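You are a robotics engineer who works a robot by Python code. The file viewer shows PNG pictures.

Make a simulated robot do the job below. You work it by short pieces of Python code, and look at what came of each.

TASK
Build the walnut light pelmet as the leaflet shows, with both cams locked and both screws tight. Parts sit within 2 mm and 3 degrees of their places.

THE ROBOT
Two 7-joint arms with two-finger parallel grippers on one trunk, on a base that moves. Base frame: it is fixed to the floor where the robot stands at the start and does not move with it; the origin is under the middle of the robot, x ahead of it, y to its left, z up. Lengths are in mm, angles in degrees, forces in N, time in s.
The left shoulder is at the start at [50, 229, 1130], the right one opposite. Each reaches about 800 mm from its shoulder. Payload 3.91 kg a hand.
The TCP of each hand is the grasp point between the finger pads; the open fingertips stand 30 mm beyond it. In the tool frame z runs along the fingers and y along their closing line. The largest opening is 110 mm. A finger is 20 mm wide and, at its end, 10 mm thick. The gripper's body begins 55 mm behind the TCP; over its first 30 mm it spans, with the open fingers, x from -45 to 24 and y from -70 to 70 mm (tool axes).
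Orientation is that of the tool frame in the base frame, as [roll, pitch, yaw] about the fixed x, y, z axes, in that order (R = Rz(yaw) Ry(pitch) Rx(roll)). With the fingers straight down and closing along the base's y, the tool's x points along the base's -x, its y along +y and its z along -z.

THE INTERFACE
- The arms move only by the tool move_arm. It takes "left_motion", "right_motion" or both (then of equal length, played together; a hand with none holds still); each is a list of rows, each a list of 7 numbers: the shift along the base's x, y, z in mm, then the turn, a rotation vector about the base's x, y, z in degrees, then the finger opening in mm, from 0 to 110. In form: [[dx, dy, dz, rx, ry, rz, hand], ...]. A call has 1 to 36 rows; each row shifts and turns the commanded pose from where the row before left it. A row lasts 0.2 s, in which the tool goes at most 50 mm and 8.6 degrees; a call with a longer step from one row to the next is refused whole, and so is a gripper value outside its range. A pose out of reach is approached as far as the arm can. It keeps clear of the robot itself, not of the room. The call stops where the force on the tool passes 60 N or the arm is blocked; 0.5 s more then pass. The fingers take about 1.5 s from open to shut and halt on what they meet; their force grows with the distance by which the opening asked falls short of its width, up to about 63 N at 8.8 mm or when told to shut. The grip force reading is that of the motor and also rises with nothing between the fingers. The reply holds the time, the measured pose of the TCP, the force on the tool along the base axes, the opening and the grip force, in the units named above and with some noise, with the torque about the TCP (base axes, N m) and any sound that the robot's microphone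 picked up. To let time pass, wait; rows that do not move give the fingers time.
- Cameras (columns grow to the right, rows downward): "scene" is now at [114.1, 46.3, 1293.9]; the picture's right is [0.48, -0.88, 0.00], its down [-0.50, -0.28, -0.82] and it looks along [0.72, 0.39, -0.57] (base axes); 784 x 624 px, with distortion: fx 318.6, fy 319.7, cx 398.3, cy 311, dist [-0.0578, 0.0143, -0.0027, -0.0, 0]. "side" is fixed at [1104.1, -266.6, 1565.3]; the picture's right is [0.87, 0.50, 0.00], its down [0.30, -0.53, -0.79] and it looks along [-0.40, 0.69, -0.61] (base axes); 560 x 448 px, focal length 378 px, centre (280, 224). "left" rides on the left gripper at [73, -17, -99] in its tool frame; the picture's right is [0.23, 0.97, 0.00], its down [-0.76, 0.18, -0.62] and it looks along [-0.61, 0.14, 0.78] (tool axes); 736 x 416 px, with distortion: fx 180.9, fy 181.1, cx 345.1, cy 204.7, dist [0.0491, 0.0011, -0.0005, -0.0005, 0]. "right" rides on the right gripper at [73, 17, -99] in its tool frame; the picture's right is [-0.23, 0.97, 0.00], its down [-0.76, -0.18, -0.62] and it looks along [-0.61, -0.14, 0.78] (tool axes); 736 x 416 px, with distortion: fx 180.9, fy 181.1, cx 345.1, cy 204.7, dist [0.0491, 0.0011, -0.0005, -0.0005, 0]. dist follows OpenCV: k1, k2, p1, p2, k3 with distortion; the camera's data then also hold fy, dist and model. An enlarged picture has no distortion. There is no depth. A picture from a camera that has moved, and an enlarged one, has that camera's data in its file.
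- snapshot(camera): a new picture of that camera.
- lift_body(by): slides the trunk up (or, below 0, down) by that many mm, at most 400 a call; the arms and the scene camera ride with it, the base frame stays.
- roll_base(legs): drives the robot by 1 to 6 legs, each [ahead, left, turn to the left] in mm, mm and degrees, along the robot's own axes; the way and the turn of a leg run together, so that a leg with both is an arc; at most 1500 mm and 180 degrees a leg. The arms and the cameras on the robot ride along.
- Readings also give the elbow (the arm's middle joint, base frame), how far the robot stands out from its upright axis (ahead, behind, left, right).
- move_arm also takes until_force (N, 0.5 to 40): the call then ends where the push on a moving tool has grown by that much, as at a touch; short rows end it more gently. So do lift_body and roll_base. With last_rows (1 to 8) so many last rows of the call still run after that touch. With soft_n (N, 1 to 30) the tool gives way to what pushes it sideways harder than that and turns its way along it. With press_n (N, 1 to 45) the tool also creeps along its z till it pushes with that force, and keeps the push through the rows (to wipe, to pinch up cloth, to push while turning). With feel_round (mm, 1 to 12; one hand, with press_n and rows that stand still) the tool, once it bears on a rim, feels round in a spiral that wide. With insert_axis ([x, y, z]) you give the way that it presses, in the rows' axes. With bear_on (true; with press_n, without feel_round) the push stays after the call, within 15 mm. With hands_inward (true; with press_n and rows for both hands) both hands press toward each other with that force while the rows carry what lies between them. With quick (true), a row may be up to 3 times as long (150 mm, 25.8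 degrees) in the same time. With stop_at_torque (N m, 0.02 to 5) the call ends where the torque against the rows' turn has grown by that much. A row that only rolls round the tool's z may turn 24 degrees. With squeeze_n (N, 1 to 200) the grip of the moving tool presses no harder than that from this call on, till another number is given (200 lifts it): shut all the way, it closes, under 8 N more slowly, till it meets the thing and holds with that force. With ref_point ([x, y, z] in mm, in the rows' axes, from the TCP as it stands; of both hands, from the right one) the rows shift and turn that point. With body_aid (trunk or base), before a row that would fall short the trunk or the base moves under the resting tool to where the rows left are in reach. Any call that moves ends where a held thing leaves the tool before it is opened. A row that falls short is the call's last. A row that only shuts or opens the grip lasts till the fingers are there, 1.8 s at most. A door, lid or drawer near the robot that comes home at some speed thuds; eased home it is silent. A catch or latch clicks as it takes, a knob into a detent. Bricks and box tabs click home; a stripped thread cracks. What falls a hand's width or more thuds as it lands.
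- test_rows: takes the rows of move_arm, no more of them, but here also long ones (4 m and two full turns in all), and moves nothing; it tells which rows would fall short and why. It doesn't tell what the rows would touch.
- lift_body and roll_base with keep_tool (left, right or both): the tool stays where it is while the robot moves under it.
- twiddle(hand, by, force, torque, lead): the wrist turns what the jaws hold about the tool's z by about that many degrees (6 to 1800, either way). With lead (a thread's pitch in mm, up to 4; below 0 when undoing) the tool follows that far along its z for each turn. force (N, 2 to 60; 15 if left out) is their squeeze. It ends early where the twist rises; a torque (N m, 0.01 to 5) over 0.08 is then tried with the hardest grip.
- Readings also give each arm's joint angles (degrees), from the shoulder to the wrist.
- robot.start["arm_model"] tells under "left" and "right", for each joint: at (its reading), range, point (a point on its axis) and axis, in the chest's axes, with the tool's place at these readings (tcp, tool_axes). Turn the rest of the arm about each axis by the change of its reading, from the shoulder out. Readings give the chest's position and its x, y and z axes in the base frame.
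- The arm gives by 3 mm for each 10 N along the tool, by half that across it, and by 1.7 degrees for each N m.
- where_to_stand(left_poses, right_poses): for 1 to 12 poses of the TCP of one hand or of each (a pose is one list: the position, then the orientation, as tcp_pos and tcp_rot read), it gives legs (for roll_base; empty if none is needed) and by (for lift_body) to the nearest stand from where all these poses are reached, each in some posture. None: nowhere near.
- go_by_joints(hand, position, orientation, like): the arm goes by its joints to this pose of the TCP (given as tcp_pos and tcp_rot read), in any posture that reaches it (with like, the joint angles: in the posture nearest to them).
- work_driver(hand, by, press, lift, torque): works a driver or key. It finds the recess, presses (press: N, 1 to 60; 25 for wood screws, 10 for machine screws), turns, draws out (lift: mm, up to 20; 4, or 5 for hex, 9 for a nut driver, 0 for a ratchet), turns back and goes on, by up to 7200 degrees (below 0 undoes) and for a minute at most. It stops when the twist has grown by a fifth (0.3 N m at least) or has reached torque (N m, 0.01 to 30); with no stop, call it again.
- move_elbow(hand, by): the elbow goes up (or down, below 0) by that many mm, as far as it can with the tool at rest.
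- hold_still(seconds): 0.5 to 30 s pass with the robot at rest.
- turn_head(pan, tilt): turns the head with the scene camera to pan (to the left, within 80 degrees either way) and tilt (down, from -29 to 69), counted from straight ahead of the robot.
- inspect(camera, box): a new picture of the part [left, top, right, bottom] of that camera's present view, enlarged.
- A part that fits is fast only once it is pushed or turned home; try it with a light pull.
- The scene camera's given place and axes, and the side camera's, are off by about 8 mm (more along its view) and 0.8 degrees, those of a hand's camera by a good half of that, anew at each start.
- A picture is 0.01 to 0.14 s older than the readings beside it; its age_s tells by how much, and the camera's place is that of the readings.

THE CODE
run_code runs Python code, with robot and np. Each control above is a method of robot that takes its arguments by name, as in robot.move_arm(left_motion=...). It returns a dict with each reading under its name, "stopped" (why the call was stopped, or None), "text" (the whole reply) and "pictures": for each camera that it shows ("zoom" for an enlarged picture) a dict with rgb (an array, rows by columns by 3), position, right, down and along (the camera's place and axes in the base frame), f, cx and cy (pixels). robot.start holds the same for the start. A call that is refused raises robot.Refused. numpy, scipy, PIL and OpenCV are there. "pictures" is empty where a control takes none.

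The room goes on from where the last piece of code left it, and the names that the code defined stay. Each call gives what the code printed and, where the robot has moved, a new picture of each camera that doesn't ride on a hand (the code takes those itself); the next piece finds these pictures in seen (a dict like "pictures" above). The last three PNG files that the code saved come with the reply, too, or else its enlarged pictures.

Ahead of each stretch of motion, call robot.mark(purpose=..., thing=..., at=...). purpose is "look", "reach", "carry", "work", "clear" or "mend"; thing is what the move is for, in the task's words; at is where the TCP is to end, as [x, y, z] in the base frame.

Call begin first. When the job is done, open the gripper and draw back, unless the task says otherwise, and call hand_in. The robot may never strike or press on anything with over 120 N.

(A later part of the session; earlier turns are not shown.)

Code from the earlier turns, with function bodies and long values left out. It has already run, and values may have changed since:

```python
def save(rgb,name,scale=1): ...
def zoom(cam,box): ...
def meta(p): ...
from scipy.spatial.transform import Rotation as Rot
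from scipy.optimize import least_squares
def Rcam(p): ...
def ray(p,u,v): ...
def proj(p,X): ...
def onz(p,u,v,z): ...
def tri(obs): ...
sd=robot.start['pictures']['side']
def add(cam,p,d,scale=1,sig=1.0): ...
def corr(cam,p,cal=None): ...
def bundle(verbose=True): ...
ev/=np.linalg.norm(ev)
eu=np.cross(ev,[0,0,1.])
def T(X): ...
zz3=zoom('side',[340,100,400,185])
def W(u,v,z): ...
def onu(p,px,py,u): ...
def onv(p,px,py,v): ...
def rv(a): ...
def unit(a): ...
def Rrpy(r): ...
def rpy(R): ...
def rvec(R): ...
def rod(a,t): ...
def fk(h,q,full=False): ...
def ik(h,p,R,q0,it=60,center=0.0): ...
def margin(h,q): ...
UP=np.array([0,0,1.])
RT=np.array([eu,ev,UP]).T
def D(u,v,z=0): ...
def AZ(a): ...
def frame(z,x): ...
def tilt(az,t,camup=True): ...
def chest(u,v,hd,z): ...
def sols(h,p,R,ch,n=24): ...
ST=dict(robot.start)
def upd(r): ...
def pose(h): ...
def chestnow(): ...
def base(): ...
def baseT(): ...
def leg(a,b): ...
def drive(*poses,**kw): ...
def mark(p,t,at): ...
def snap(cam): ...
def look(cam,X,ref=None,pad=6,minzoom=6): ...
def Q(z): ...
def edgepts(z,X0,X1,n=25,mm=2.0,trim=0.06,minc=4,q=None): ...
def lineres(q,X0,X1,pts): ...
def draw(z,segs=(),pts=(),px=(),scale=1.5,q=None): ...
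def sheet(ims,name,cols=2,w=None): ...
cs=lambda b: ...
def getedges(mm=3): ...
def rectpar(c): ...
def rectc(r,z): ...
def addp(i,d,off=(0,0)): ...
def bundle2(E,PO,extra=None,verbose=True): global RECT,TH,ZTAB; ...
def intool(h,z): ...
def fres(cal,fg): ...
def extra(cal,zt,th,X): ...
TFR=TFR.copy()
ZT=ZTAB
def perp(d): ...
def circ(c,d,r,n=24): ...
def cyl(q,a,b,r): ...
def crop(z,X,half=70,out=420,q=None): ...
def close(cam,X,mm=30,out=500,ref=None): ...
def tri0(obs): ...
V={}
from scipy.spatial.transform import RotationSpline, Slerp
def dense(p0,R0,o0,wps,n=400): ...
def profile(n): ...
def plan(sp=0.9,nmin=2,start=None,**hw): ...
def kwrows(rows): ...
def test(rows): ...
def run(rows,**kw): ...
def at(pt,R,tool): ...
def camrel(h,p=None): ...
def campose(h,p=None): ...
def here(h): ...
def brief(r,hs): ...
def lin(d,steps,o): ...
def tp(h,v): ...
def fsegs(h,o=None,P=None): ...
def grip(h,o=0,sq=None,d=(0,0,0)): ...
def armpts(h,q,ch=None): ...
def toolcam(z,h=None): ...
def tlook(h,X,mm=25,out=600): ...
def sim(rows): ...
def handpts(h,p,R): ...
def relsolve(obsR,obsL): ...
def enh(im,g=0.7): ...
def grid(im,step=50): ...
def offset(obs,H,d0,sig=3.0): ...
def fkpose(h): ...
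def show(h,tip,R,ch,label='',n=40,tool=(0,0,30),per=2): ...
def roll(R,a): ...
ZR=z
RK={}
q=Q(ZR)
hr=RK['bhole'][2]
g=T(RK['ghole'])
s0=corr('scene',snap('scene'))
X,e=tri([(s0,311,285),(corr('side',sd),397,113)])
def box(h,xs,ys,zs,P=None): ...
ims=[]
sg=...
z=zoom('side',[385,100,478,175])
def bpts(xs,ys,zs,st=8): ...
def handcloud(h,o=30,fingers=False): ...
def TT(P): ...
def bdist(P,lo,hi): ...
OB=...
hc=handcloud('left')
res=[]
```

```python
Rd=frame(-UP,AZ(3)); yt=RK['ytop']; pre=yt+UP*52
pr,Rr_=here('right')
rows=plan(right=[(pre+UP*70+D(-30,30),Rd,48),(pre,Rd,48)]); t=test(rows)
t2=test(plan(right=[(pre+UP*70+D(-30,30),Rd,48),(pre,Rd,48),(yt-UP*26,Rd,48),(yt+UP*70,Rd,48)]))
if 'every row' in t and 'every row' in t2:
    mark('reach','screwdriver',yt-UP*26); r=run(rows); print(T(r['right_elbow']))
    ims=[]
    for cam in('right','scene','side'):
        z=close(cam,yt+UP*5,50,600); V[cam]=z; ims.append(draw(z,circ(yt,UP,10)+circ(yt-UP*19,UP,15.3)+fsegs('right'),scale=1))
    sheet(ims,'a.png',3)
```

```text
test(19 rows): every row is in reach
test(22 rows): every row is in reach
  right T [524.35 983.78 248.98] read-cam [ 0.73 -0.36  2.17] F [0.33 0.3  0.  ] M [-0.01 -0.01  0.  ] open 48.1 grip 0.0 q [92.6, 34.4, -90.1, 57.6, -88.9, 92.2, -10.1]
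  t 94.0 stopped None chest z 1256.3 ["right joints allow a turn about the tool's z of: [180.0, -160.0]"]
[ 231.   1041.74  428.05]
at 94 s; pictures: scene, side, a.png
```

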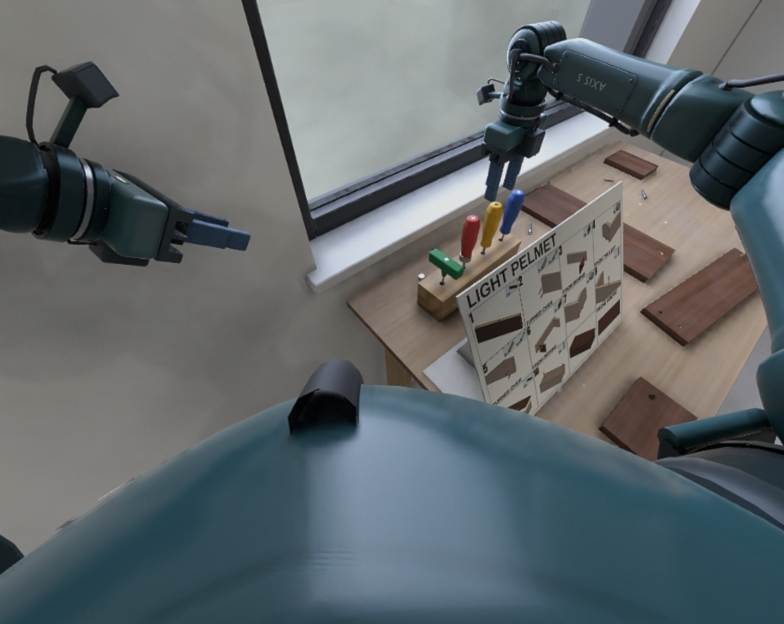

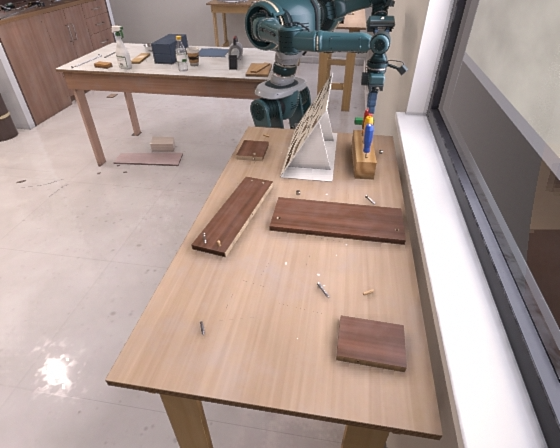

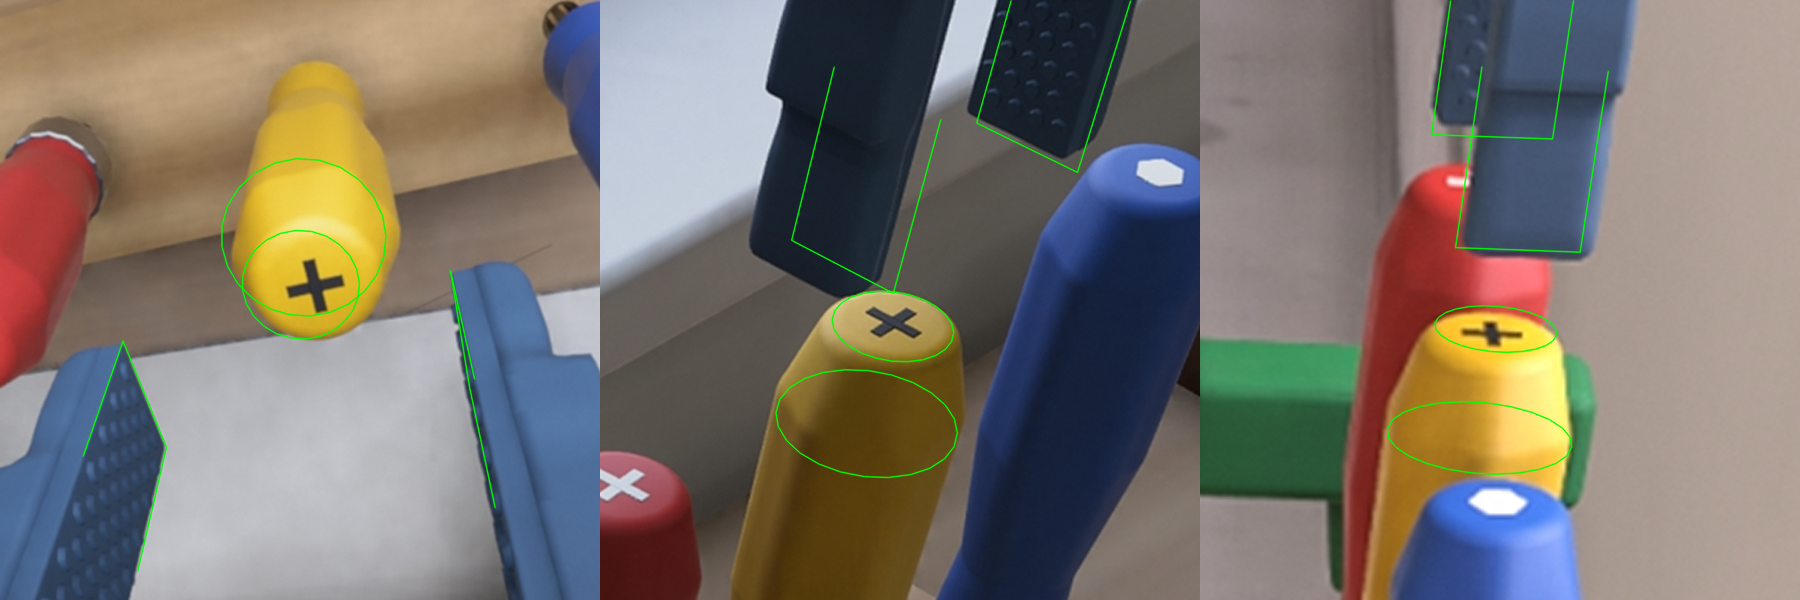

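```python
def relfit(h,X0,own=(),fixed=(),sig=3.):
    "place of a point in the tool frame. own: (picture,pixel) of that hand's camera; fixed: (picture,[(tool point,pixel)],pixel)"
    p,R=here(h); x0=R.T@(X0-p)
    def f(x):
        r=[]
        for z,uv in own:
            q=toolcam(z); r.append((proj(q,x)-uv)*np.linalg.norm(x-q['position'])/q['f']/0.3)
        for z,refs,uv in fixed:
            q=Q(z); off=np.mean([np.array(px)-proj(q,p+R@np.array(t,float)) for t,px in refs],0)
            r.append((proj(q,p+R@x)+off-uv)*np.linalg.norm(p-q['position'])/q['f']/0.4)
        return np.r_[np.concatenate(r),(x-x0)/sig]
    s=least_squares(f,x0); print('in tool',s.x,'prior',x0,'res',s.fun); return s.x
o=ST['right_opening']/2+0.8; p,R=here('right'); sy=np.sign(R[:,1]@ev)
x=relfit('right',yt,own=[(V['right'],(315,286))],fixed=[(V['scene'],[((9.8,-sy*o,29.7),(368,112)),((-9.8,-sy*o,29.7),(465,158))],(293,321)),(V['side'],[((-9.8,sy*o,29.7),(231,123))],(292,334))])
fin=p+R@(x-np.array([0,0,-26.])); lat=R@np.array([x[0],x[1],0])
r=run(plan(sp=0.4,right=[(p+lat-UP*20,Rd,46),(fin,Rd,42)]))
ims=[]
for cam in('scene','side'):
    z=close(cam,yt-UP*45,55,600); V[cam]=z; ims.append(draw(z,fsegs('right'),scale=1))
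z,q=tlook('right',(0,0,10),45,600); ims.append(draw(z,circ(np.array([0,0,-26.]),UP,10)+circ(np.array([0,0,-7.]),UP,15.3)+circ(np.array([0,0,30.]),UP,15.3),scale=1,q=q))
sheet(ims,'a.png',3)
```

```text
in tool [ 0.98  2.43 54.81] prior [ 1.83  0.15 53.28] res [ 0.04 -0.91 -0.48 -0.54 -1.61 -0.49 -0.28  0.76  0.51]
  right T [526.85 982.36 167.86] read-cam [-0.87  0.07  0.2 ] F [-0.29 -0.21 -0.2 ] M [ 0.    0.03 -0.01] open 42.0 grip 0.1 q [84.7, 33.3, -91.4, 55.4, -91.2, 83.9, -11.2]
  t 95.9 stopped None chest z 1256.3 ["right joints allow a turn about the tool's z of: [180.0, -160.0]"]
at 96 s; pictures: scene, side, a.png
```

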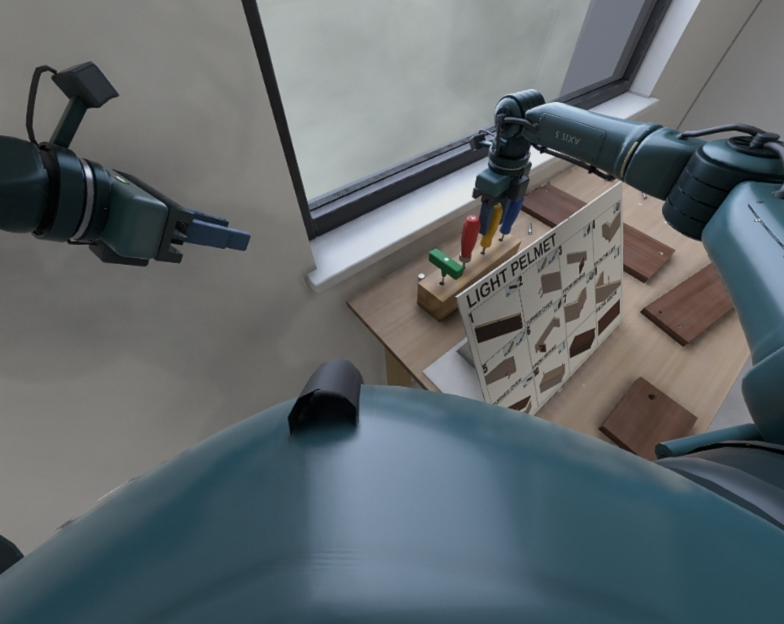

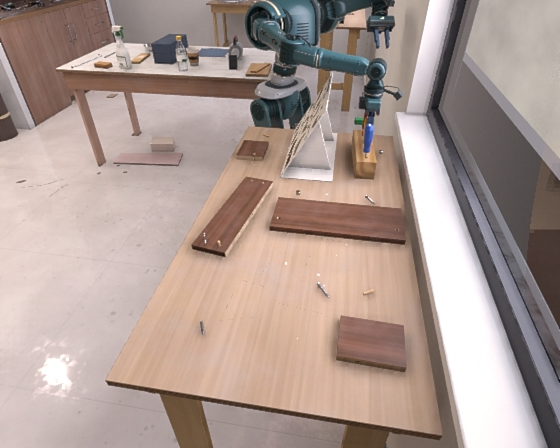

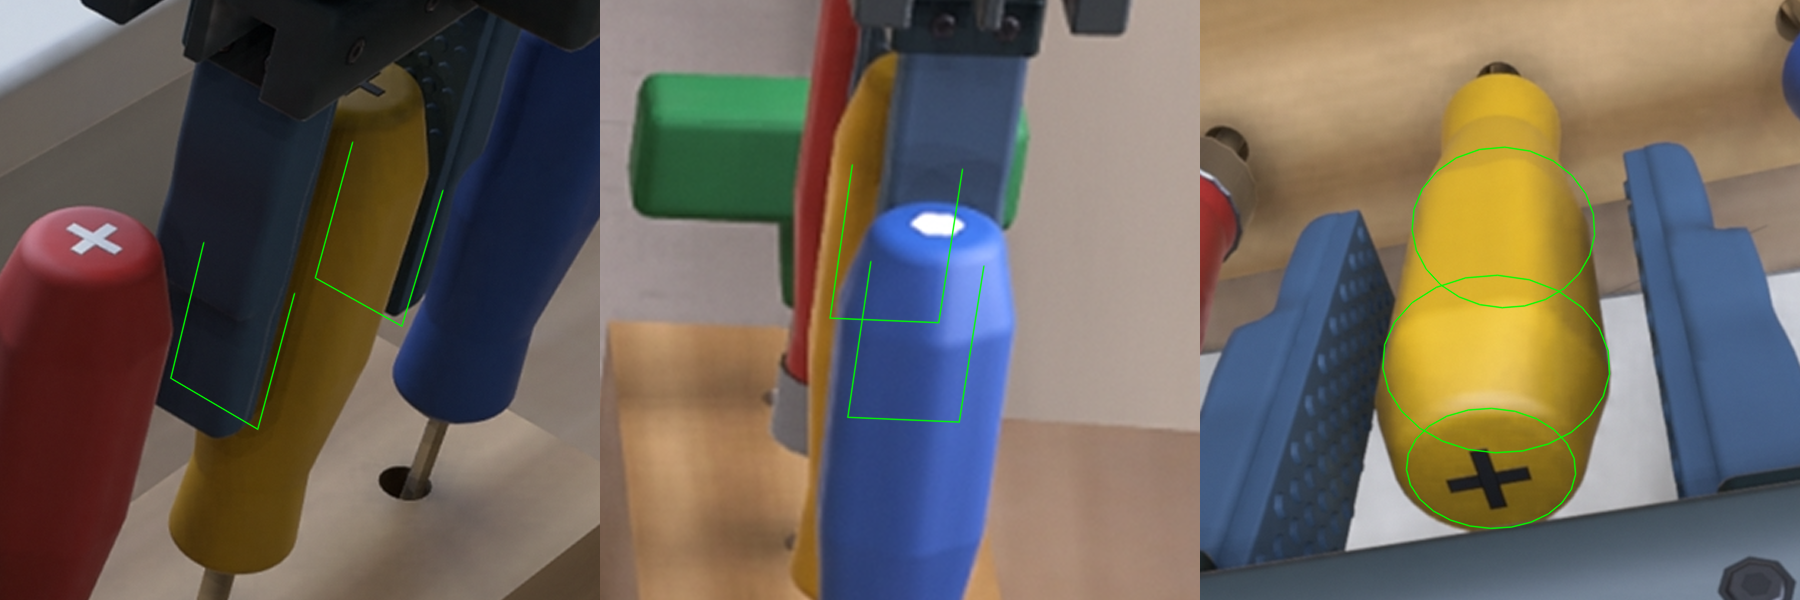

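```python
p,R=here('right')
r=run({'right':np.array([[*(R@[-0.8,0,0]),0,0,0,36]])})
r=grip('right',0,200); YGRIP=(here('right'),pose('right'))
mark('carry','screwdriver',p+UP*100)
r=run(plan(sp=0.35,right=[(here('right')[0]+UP*100,here('right')[1],0)]))
ims=[]
for cam in('scene','side','right'):
    z=close(cam,tp('right',(0,0,150)),35,600); V[cam]=z; ims.append(draw(dict(z,rgb=enh(z['rgb'])),cyl(Q(z),tp('right',(0,0,90)),tp('right',(0,0,165)),3),scale=1))
sheet(ims,'a.png',3)
```

```text
right T [525.07 980.55 167.55] read-cam [1.94 1.48 0.81] F [-0.78  0.2   0.4 ] M [-0.01  0.    0.03] open 36.2 grip 0.1 q [84.7, 33.4, -91.4, 55.4, -91.2, 83.9, -11.3]
  t 96.5 stopped None chest z 1256.3 ["right joints allow a turn about the tool's z of: [180.0, -160.0]"]
  right T [524.44 982.31 168.43] read-cam [ 2.    0.47 -0.18] F [-0.44  1.35 -0.7 ] M [0.12 0.05 0.  ] open 30.8 grip 63.0 q [84.7, 33.4, -91.3, 55.5, -91.0, 84.1, -11.3]
  t 97.2 stopped None chest z 1256.3 ['left_mean force: [-0.31, -0.22, 0.12]', 'right_mean force: [-0.34, 0.86, -0.3]', "right joints allow a turn about the tool's z of: [180.0, -160.0]"]
  right T [525.81 980.77 268.99] read-cam [0.85 1.18 0.06] F [-0.4  -0.49 -0.7 ] M [ 0.01  0.01 -0.01] open 30.4 grip 62.9 q [94.0, 33.8, -89.0, 56.3, -89.0, 94.5, -10.8]
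  t 99.5 stopped None chest z 1256.3 ["right joints allow a turn about the tool's z of: [180.0, -160.0]"]
at 100 s; pictures: scene, side, a.png
```

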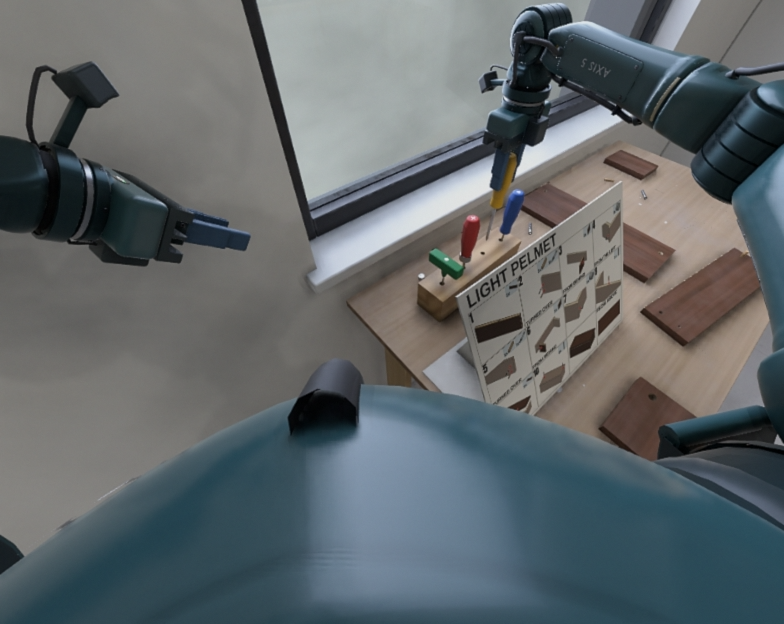

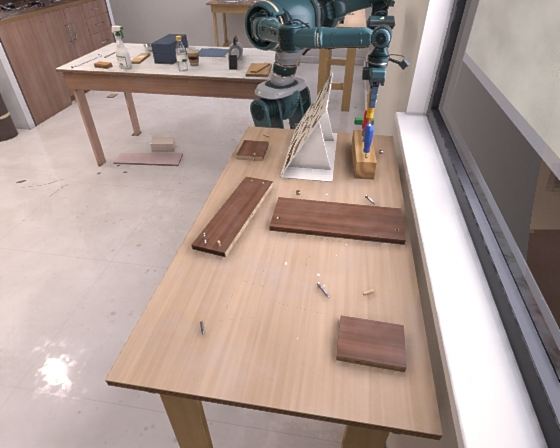

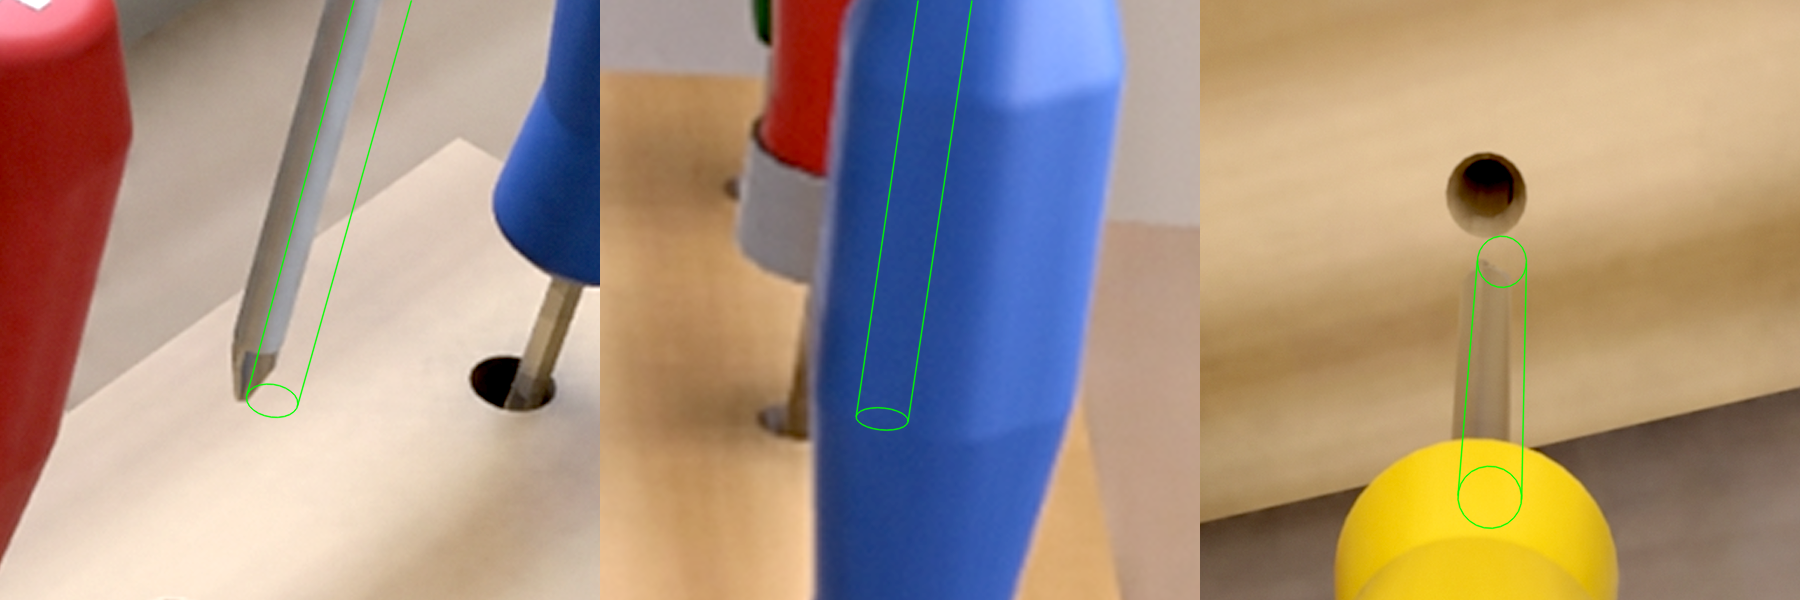

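```python
DT=np.array([0.5,-1.5,165.])
def RB(a,l,z):
    b=baseT(); c,s=np.cos(np.radians(b[2])),np.sin(np.radians(b[2])); return W(b[0]+a*c-l*s,b[1]+a*s+l*c,z)
p,R=here('right'); Rc=tilt(-10,55,True); pc=RB(350,-190,425)
rows=plan(right=[(p+UP*110+D(-15,10),tilt(0,25,True),0),(pc,Rc,0)]); t=test(rows)
print([np.round(T(a+b@DT)).tolist() for a,b in sim(rows)['right']])
assert 'every row' in t
mark('carry','screwdriver',pc); r=run(rows)
for h in('left','right'): print(h,{k:np.round(v).tolist() for k,v in armpts(h,ST[h+'_joint angles']).items()})
mark('reach','cam',W(602,1100,40))
r=drive((160,1530,-64))
for h in('left','right'): print(h,{k:np.round(v).tolist() for k,v in armpts(h,ST[h+'_joint angles']).items()})
Rk=tilt(185,9,False); c2=W(602.2,1100.8,0); pre=at(c2+UP*95,Rk,(0,0,30)); fin=at(c2+UP*4,Rk,(0,0,30))
t=test(plan(left=[(pre+UP*100+D(-5,40),Rk,30),(pre,Rk,28),(fin,Rk,28)]))
show('left',fin,Rk,chestnow(),'cam',tool=(0,0,0),per=4)
```

```text
test(13 rows): right hand would fall short: row 11, 12, 13 (row 11: joint 4 at its end (1 is at the shoulder); short by 8.0 mm and 1.0 degrees; the last pose is in reach with the trunk moved by -50.0 mm; with body_aid the robot looks for a place from which the rows are in reach)
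[[529.0, 983.0, 110.0], [538.0, 985.0, 128.0], [553.0, 988.0, 160.0], [566.0, 992.0, 193.0], [571.0, 1006.0, 224.0], [565.0, 1030.0, 247.0], [554.0, 1057.0, 261.0], [541.0, 1083.0, 275.0], [528.0, 1110.0, 290.0], [514.0, 1136.0, 306.0], [502.0, 1158.0, 320.0], [495.0, 1171.0, 328.0], [492.0, 1175.0, 331.0]]
Traceback (most recent call last):
  File "code55", line 7, in <module>
    assert 'every row' in t
           ^^^^^^^^^^^^^^^^
AssertionError
at 100 s; pictures: scene, side
```

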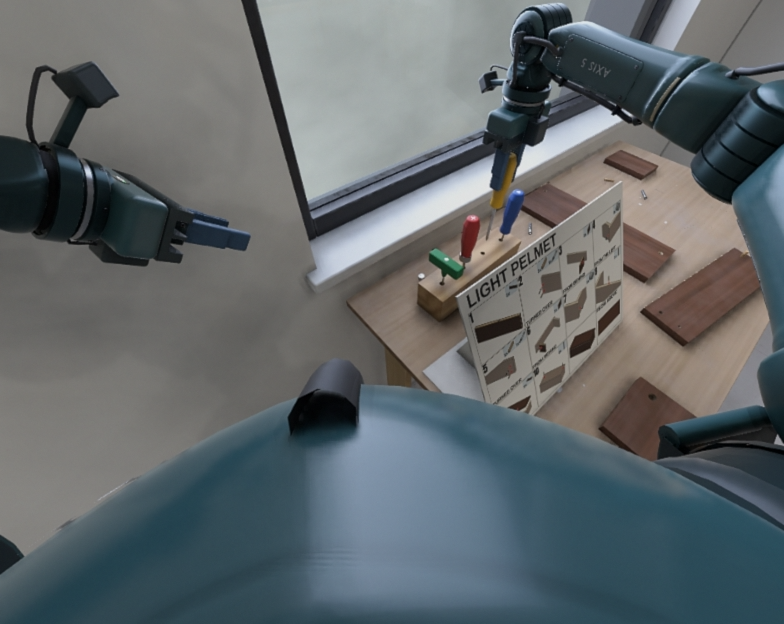

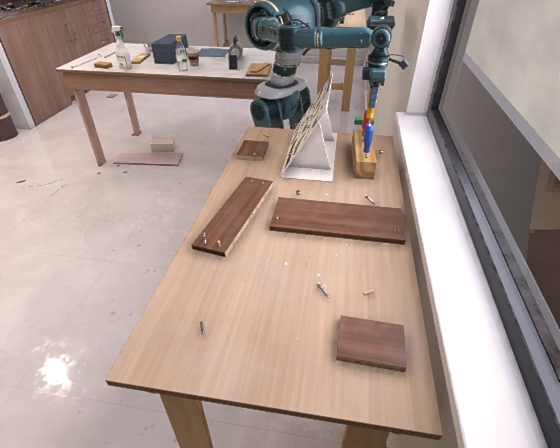

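```python
p,R=here('right'); Rc=tilt(-10,55,True); pc=RB(430,-200,425)
rows=plan(right=[(p+UP*110+D(-15,10),tilt(0,25,True),0),(pc,Rc,0)]); t=test(rows)
print([np.round(T(a+b@DT)).tolist() for a,b in sim(rows)['right']])
assert 'every row' in t
mark('carry','screwdriver',pc); r=run(rows)
for h in('left','right'): print(h,{k:np.round(v).tolist() for k,v in armpts(h,ST[h+'_joint angles']).items()})
assert T(tp('right',DT))[2]>310 and T(r['right_elbow'])[2]>345
mark('reach','cam',W(602,1100,40))
r=drive((160,1530,-64))
for h in('left','right'): print(h,{k:np.round(v).tolist() for k,v in armpts(h,ST[h+'_joint angles']).items()})
Rk=tilt(185,9,False); c2=W(602.2,1100.8,0); pre=at(c2+UP*95,Rk,(0,0,30)); fin=at(c2+UP*4,Rk,(0,0,30))
t=test(plan(left=[(pre+UP*100+D(-5,40),Rk,30),(pre,Rk,28),(fin,Rk,28)]))
show('left',fin,Rk,chestnow(),'cam',tool=(0,0,0),per=4)
```

```text
test(11 rows): every row is in reach
[[529.0, 983.0, 110.0], [539.0, 985.0, 129.0], [554.0, 988.0, 163.0], [568.0, 993.0, 196.0], [576.0, 1007.0, 227.0], [577.0, 1029.0, 252.0], [573.0, 1057.0, 273.0], [568.0, 1085.0, 295.0], [562.0, 1108.0, 315.0], [558.0, 1121.0, 327.0], [556.0, 1126.0, 331.0]]
  right T [ 421.21 1149.42  423.32] read-cam [1.48 0.5  1.04] F [-0.69  0.7  -1.1 ] M [0.03 0.01 0.  ] open 30.4 grip 62.8 q [103.2, 70.8, -75.3, 137.3, -109.0, 68.5, 52.9]
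  t 102.0 stopped None chest z 1257.2 ["right joints allow a turn about the tool's z of: [120.0, -220.0]"]
left {'elbow': [564.0, 1884.0, 456.0], 'wrist': [540.0, 1586.0, 484.0], 'tip': [577.0, 1436.0, 328.0], 'cam': [568.0, 1476.0, 484.0]}
right {'elbow': [36.0, 1006.0, 449.0], 'wrist': [269.0, 1177.0, 533.0], 'tip': [447.0, 1145.0, 407.0], 'cam': [378.0, 1157.0, 553.0]}
drive [[ 11.   1. -34.]] -> [ 156.58 1528.34  -47.57] stopped in leg 1: the robot was blocked (the scanner: something stands in an arm's way); the commanded pose is now the measured one
left {'elbow': [654.0, 1743.0, 456.0], 'wrist': [543.0, 1465.0, 484.0], 'tip': [534.0, 1311.0, 327.0], 'cam': [537.0, 1352.0, 483.0]}
right {'elbow': [-110.0, 1062.0, 449.0], 'wrist': [163.0, 1156.0, 533.0], 'tip': [323.0, 1073.0, 407.0], 'cam': [262.0, 1104.0, 553.0]}
test(23 rows): left hand would fall short: row 19, 20, 21, 22 (row 19: the arm is stretched; short by 7.0 mm and 0.0 degrees; the last pose is in reach with the trunk moved by -200.0 mm; with body_aid the robot looks for a place from which the rows are in reach)
cam left 0 sols
at 107 s; pictures: scene, side
```

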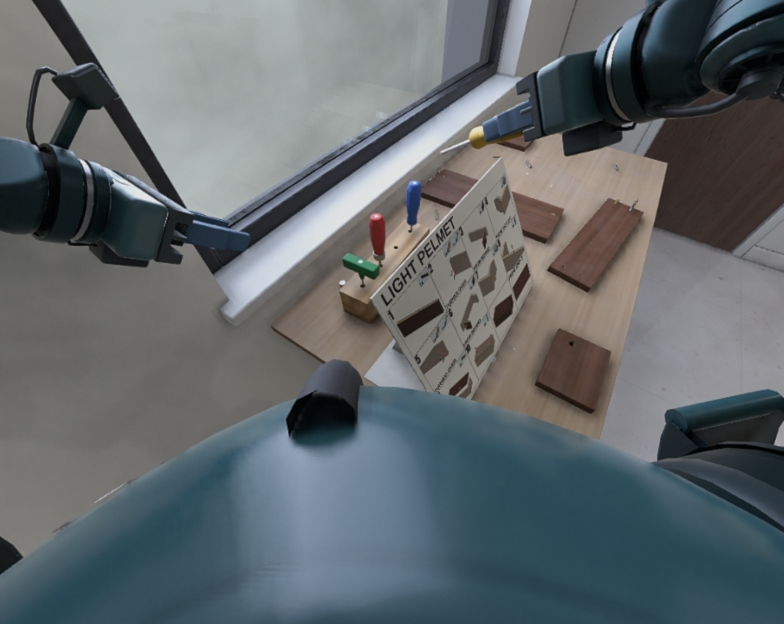

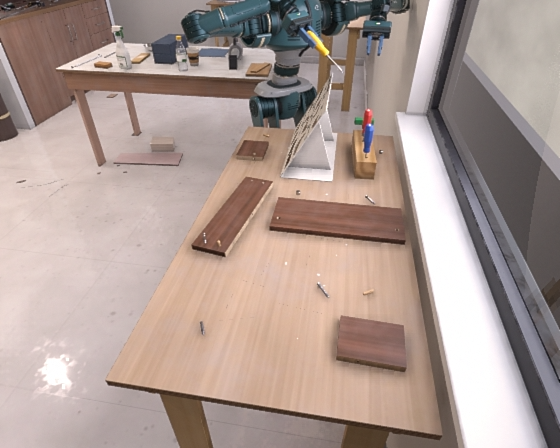

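```python
print(r['left_ft_force'],[l for l in r['text'].split('\n') if 'sound' in l or 'heard' in l])
mark('mend','cam',W(602,1100,40))
r=drive((95,1502,-64))
for h in('left','right'): print(h,{k:np.round(v).tolist() for k,v in armpts(h,ST[h+'_joint angles']).items()})
print('shoulder',T(chestnow()[0]+chestnow()[1]@[50,229,0]))
t=test(plan(left=[(pre+UP*100+D(-5,40),Rk,30),(pre,Rk,28),(fin,Rk,28)]))
show('left',fin,Rk,chestnow(),'cam',tool=(0,0,0),per=4)
```

```text
[0.8, -0.3, 0.0] []
drive [[-13. -66. -16.]] -> [ 149.7  1526.07  -49.77] stopped in leg 1: the robot was blocked (the scanner: something stands in the base's way); the commanded pose is now the measured one
left {'elbow': [653.0, 1722.0, 455.0], 'wrist': [532.0, 1448.0, 483.0], 'tip': [517.0, 1294.0, 327.0], 'cam': [522.0, 1335.0, 483.0]}
right {'elbow': [-136.0, 1069.0, 448.0], 'wrist': [141.0, 1152.0, 532.0], 'tip': [298.0, 1064.0, 406.0], 'cam': [237.0, 1097.0, 552.0]}
shoulder [ 356.16 1638.79  415.65]
test(23 rows): left hand would fall short: row 20, 21, 22 (row 20: the arm is stretched; short by 14.0 mm and 0.0 degrees; the last pose is in reach with the trunk moved by -100.0 mm; with body_aid the robot looks for a place from which the rows are in reach)
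cam left 0 sols
at 110 s; pictures: scene, side
```

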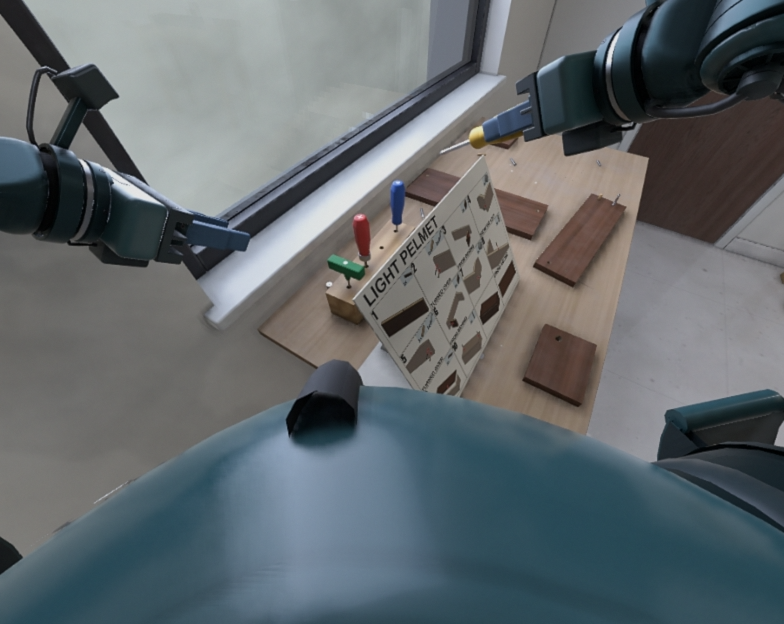

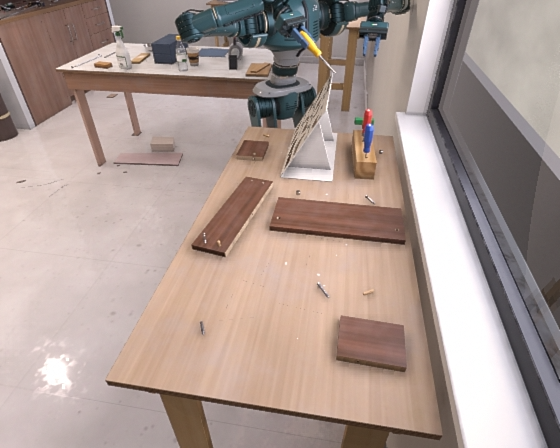

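```python
r=drive((92,1548,-78))
for h in('left','right'): print(h,{k:np.round(v).tolist() for k,v in armpts(h,ST[h+'_joint angles']).items()})
print('shoulder',T(chestnow()[0]+chestnow()[1]@[50,229,0]))
t=test(plan(left=[(pre+UP*100+D(-5,40),Rk,30),(pre,Rk,28),(fin,Rk,28)]))
show('left',fin,Rk,chestnow(),'cam',tool=(0,0,0),per=4)
```

```text
drive [[-46. -43. -28.]] -> [  91.73 1550.02  -77.87] None
left {'elbow': [626.0, 1480.0, 457.0], 'wrist': [390.0, 1297.0, 485.0], 'tip': [304.0, 1168.0, 329.0], 'cam': [328.0, 1202.0, 484.0]}
right {'elbow': [-378.0, 1279.0, 450.0], 'wrist': [-95.0, 1222.0, 534.0], 'tip': [2.0, 1069.0, 408.0], 'cam': [-35.0, 1128.0, 554.0]}
shoulder [ 325.84 1547.98  417.52]
test(26 rows): every row is in reach
cam left 27 sols
   m41 [ 62.  44. -75.  46.  88. -74. -98.] elbow [ 566. 1382.  312.]
   m34 [ 54.  41. -53.  46.  72. -81. -99.] elbow [ 555. 1386.  283.]
   m32 [  79.   43. -115.   46.  118.  -62. -101.] elbow [ 567. 1360.  362.]
   m32 [  52.   40.  -48.   46.   68.  -83. -100.] elbow [ 551. 1387.  276.]
   m39 [ 61.  43. -71.  46. -95.  76.  82.] elbow [ 564. 1383.  306.]
   m34 [  78.   43. -113.   46.  -64.   63.   79.] elbow [ 568. 1361.  360.]
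   m25 [ 81.   2. 120.  46.  81.  70.  33.] elbow [ 416. 1257.  357.]
   m24 [ 82.   3. 123.  46.  78.  68.  34.] elbow [ 419. 1257.  362.]
at 112 s; pictures: scene, side
```

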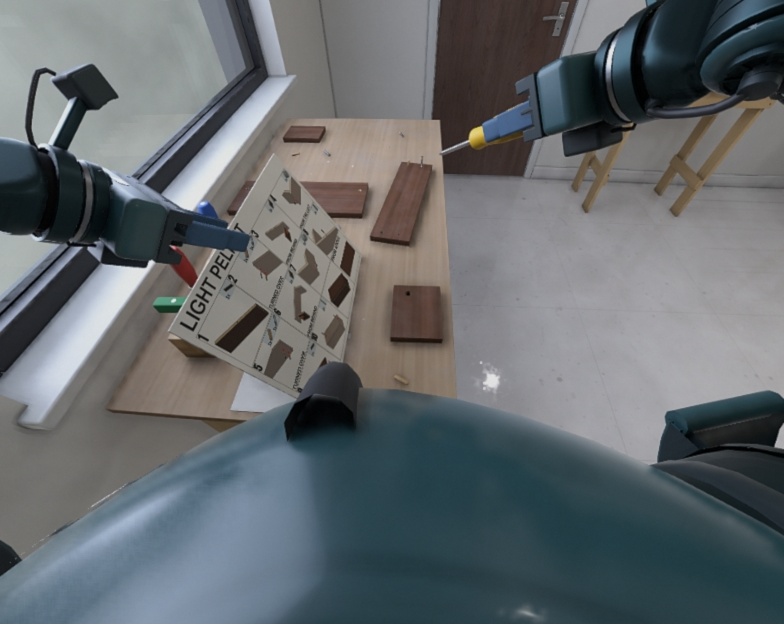

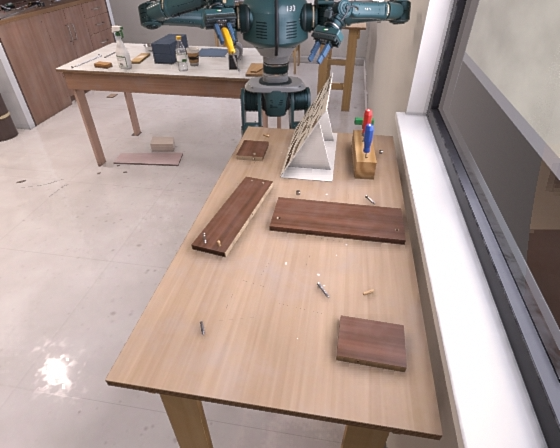

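```python
OB['leaf']=((330,846,200),(380,1270,274)); OB['blue']=((512,900,70),(546,934,197))
def clear(h,rows,o=30,names=None,extra=None):
    hc=handcloud(h,o,True); 
    if extra is not None: hc=np.vstack([hc,extra])
    out=[]
    for p,R in sim(rows)[h]:
        P=TT(p+hc@R.T); d={k:bdist(P,*v) for k,v in OB.items() if names is None or k in names}; k=min(d,key=d.get); out.append((k,round(float(d[k]))))
    print(out)
pl,Rl_=here('left'); pre=at(c2+UP*60,Rk,(0,0,30))
Rm=Slerp([0,1],Rot.from_matrix([Rl_,Rk]))(0.75).as_matrix()
rows=plan(left=[(W(560,1130,360),Rm,30),(pre+UP*110+D(8,0),Rk,28),(pre,Rk,28)]); t=test(rows); clear('left',rows)
assert 'every row' in t
mark('reach','cam',fin); r=run(rows); print(T(r['left_elbow']))
ims=[]
for cam,X,mm in(('left',c2+UP*20,45),('side',c2+UP*110,130)):
    z=close(cam,X,mm,700); V[cam]=z; ims.append(draw(z,cyl(Q(z),c2,c2+UP*12.7,7.5)+fsegs('left'),scale=1))
sheet(ims,'a.png')
```

```text
test(24 rows): every row is in reach
[('leaf', 44), ('leaf', 44), ('leaf', 43), ('leaf', 43), ('leaf', 45), ('leaf', 51), ('leaf', 55), ('leaf', 61), ('leaf', 71), ('leaf', 84), ('leaf', 98), ('leaf', 114), ('leaf', 131), ('frame', 139), ('frame', 120), ('frame', 104), ('red', 83), ('red', 58), ('red', 50), ('T', 43), ('T', 37), ('red', 34), ('T', 23), ('T', 17)]
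  left T [ 605.59 1105.36   92.15] read-cam [ 1.5  -2.92  0.5 ] F [-0.26 -0.11 -0.6 ] M [0.   0.03 0.  ] open 28.1 grip 0.0 q [81.5, 48.9, -104.0, 55.6, 106.6, -70.5, -94.1]
  t 117.5 stopped None chest z 1258.1 ["left joints allow a turn about the tool's z of: [80.0, -270.0]", 'stops so far: 2']
[ 584.29 1383.1   379.65]
at 117 s; pictures: scene, side, a.png
```

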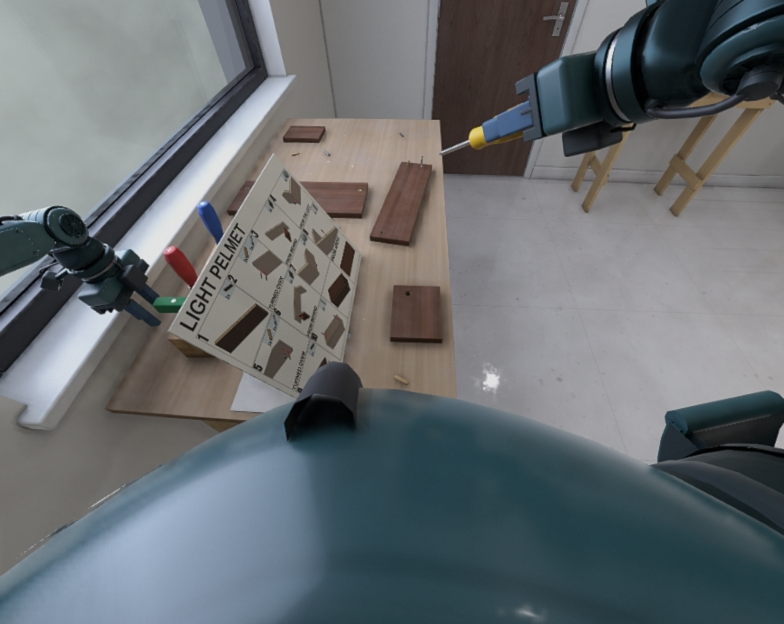

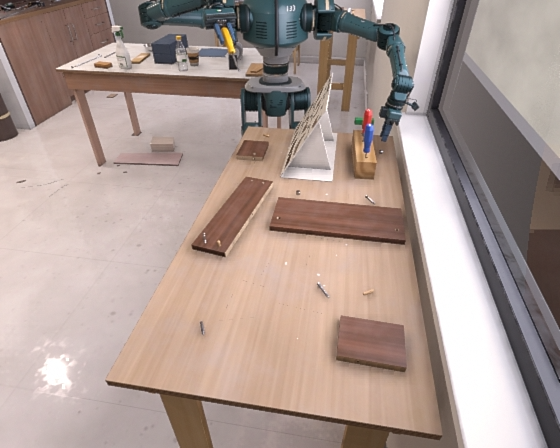

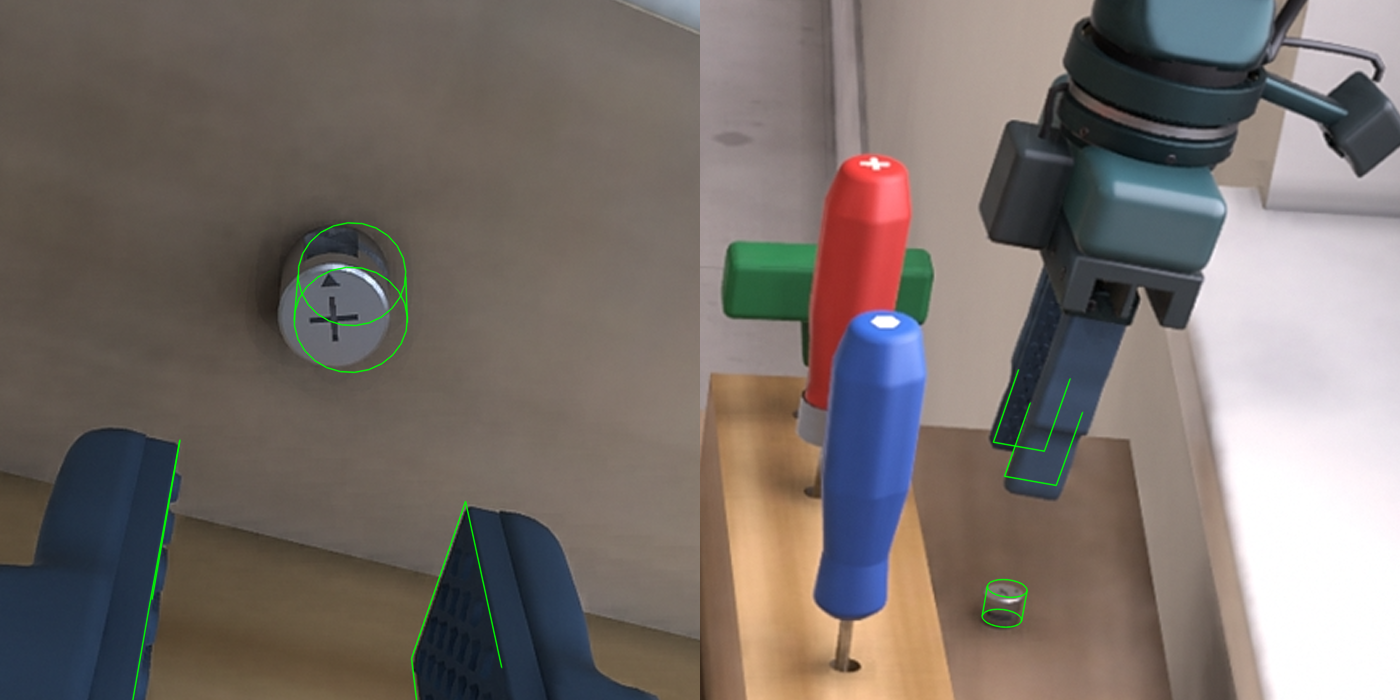

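```python
q=Q(V['left']); ct=onz(q,333,318,ZT+12.7); ar=onz(q,330,279,ZT+12.7); print(T(ct),'arrow az',np.degrees(np.arctan2((ar-ct)@ev,(ar-ct)@eu)))
cb=ct-UP*12.7; fin=at(cb+UP*4.5,Rk,(-2,0,30)); pl,Rl_=here('left')
rows=plan(sp=0.115,left=[(fin+UP*40+D(2,0),Rk,28),(fin,Rk,26)]); clear('left',rows,names=['T','sill','rack','red'])
r=run(rows,until_force=4)
z=close('left',cb+UP*10,30,600); ims=[draw(z,cyl(Q(z),cb,cb+UP*12.7,7.5),scale=1)]
if not r['stopped']:
    r=grip('left',0,30); CAMGRIP=here('left')
    z,q=tlook('left',(0,0,26),22,600); ims.append(enh(z['rgb'])); V['camin']=z
sheet(ims,'a.png')
```

```text
[ 601.9  1103.18   12.7 ] arrow az 23.098577869970388
[('T', 18), ('T', 16), ('T', 14), ('T', 14), ('T', 14), ('T', 14), ('T', 14), ('T', 14), ('T', 14), ('T', 14), ('T', 14), ('T', 15), ('sill', 14), ('sill', 12), ('sill', 11)]
  left T [ 608.62 1103.39   32.95] read-cam [-0.02 -1.76 -0.5 ] F [-0.54 -0.01  0.5 ] M [-0.02  0.02  0.05] open 26.2 grip 0.0 q [73.3, 43.8, -101.6, 45.8, 107.6, -66.1, -100.0]
  t 120.8 stopped None chest z 1258.1 ["left joints allow a turn about the tool's z of: [70.0, -280.0]", 'stops so far: 2']
  left T [ 608.68 1103.24   32.85] read-cam [-0.03 -1.74 -0.49] F [-0.74 -0.25 -0.7 ] M [ 0.01 -0.    0.  ] open 13.2 grip 27.4 q [73.3, 43.8, -101.6, 45.7, 107.6, -66.1, -100.0]
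  t 122.0 stopped None chest z 1258.1 ['left_mean force: [0.26, -0.16, 0.17]', 'right_mean force: [-0.01, 0.05, -0.9]', "left joints allow a turn about the tool's z of: [70.0, -280.0]", 'stops so far: 2']
at 122 s; pictures: scene, side, a.png
```

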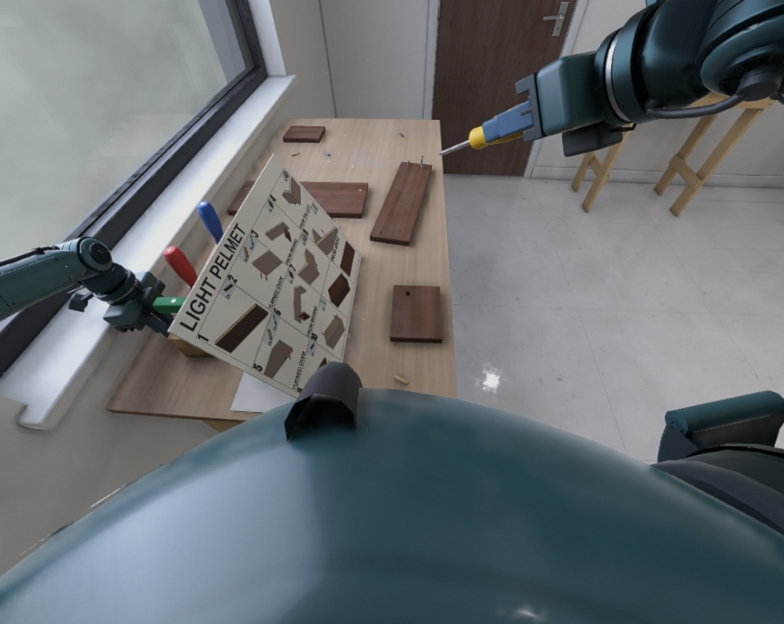

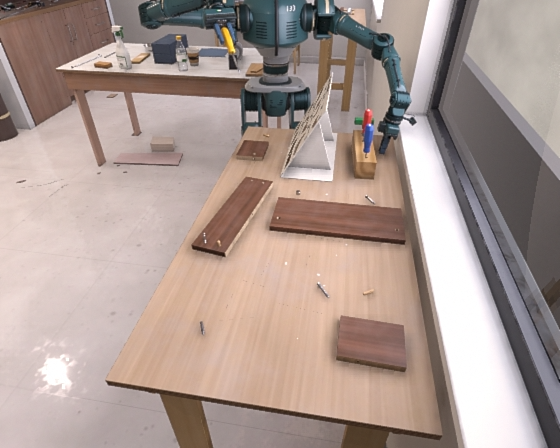

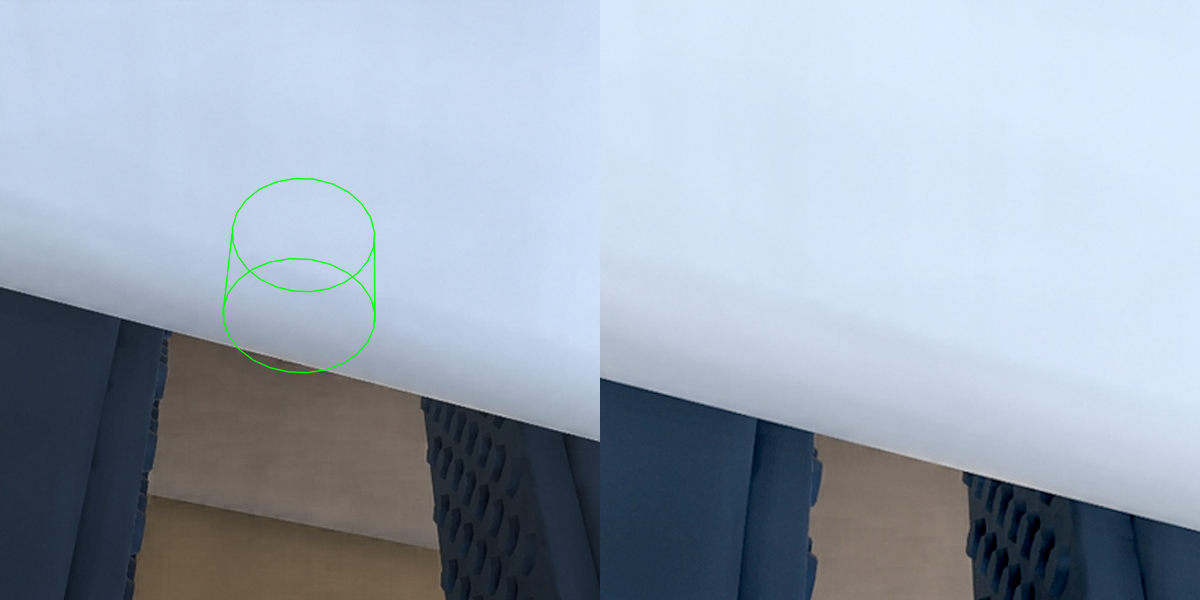

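```python
pl,Rl_=here('left'); CAM2=CAMGRIP[1].T@(ct-CAMGRIP[0]); CAM2[1]=0; print(CAM2)
Rcar=tilt(-78+185,9,False)
Rcar=tilt(-78+200,9,False); pc=RB(420,190,362)
rows=plan(left=[(pl+UP*170+D(4,0),Rl_,0),(W(590,1130,355),Rl_,0),(pc,tilt(150,9,False),0)]); t=test(rows); clear('left',rows,14)
assert 'every row' in t
mark('carry','cam',W(300,430,35)); r=run(rows)
z,q=tlook('left',(0,0,28),20,500); save(draw(dict(z,rgb=enh(z['rgb'])),circ(CAM2,CAMGRIP[1].T@UP,7.5),scale=1,q=q),'a.png')
for h in('left','right'): print(h,{k:np.round(v).tolist() for k,v in armpts(h,ST[h+'_joint angles']).items()})
```

```text
[-3.53  0.   20.96]
test(16 rows): every row is in reach
[('table', 10), ('T', 14), ('T', 32), ('T', 37), ('T', 40), ('red', 58), ('frame', 66), ('frame', 73), ('frame', 92), ('frame', 125), ('leaf', 120), ('leaf', 87), ('leaf', 63), ('leaf', 57), ('leaf', 57), ('leaf', 57)]
  left T [ 367.47 1179.04  361.32] read-cam [-1.3  -2.84 -1.16] F [ 0.21 -0.83 -0.7 ] M [-0.   -0.01  0.  ] open 13.2 grip 27.6 q [111.6, 47.7, -93.9, 102.2, 115.8, -96.8, -75.4]
  t 125.7 stopped None chest z 1258.3 ["left joints allow a turn about the tool's z of: [100.0, -270.0]", 'stops so far: 2']
left {'elbow': [580.0, 1389.0, 499.0], 'wrist': [392.0, 1161.0, 550.0], 'tip': [362.0, 1179.0, 332.0], 'cam': [449.0, 1128.0, 458.0]}
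right {'elbow': [-378.0, 1280.0, 450.0], 'wrist': [-95.0, 1222.0, 534.0], 'tip': [1.0, 1069.0, 408.0], 'cam': [-36.0, 1127.0, 554.0]}
at 126 s; pictures: scene, side, a.png
```

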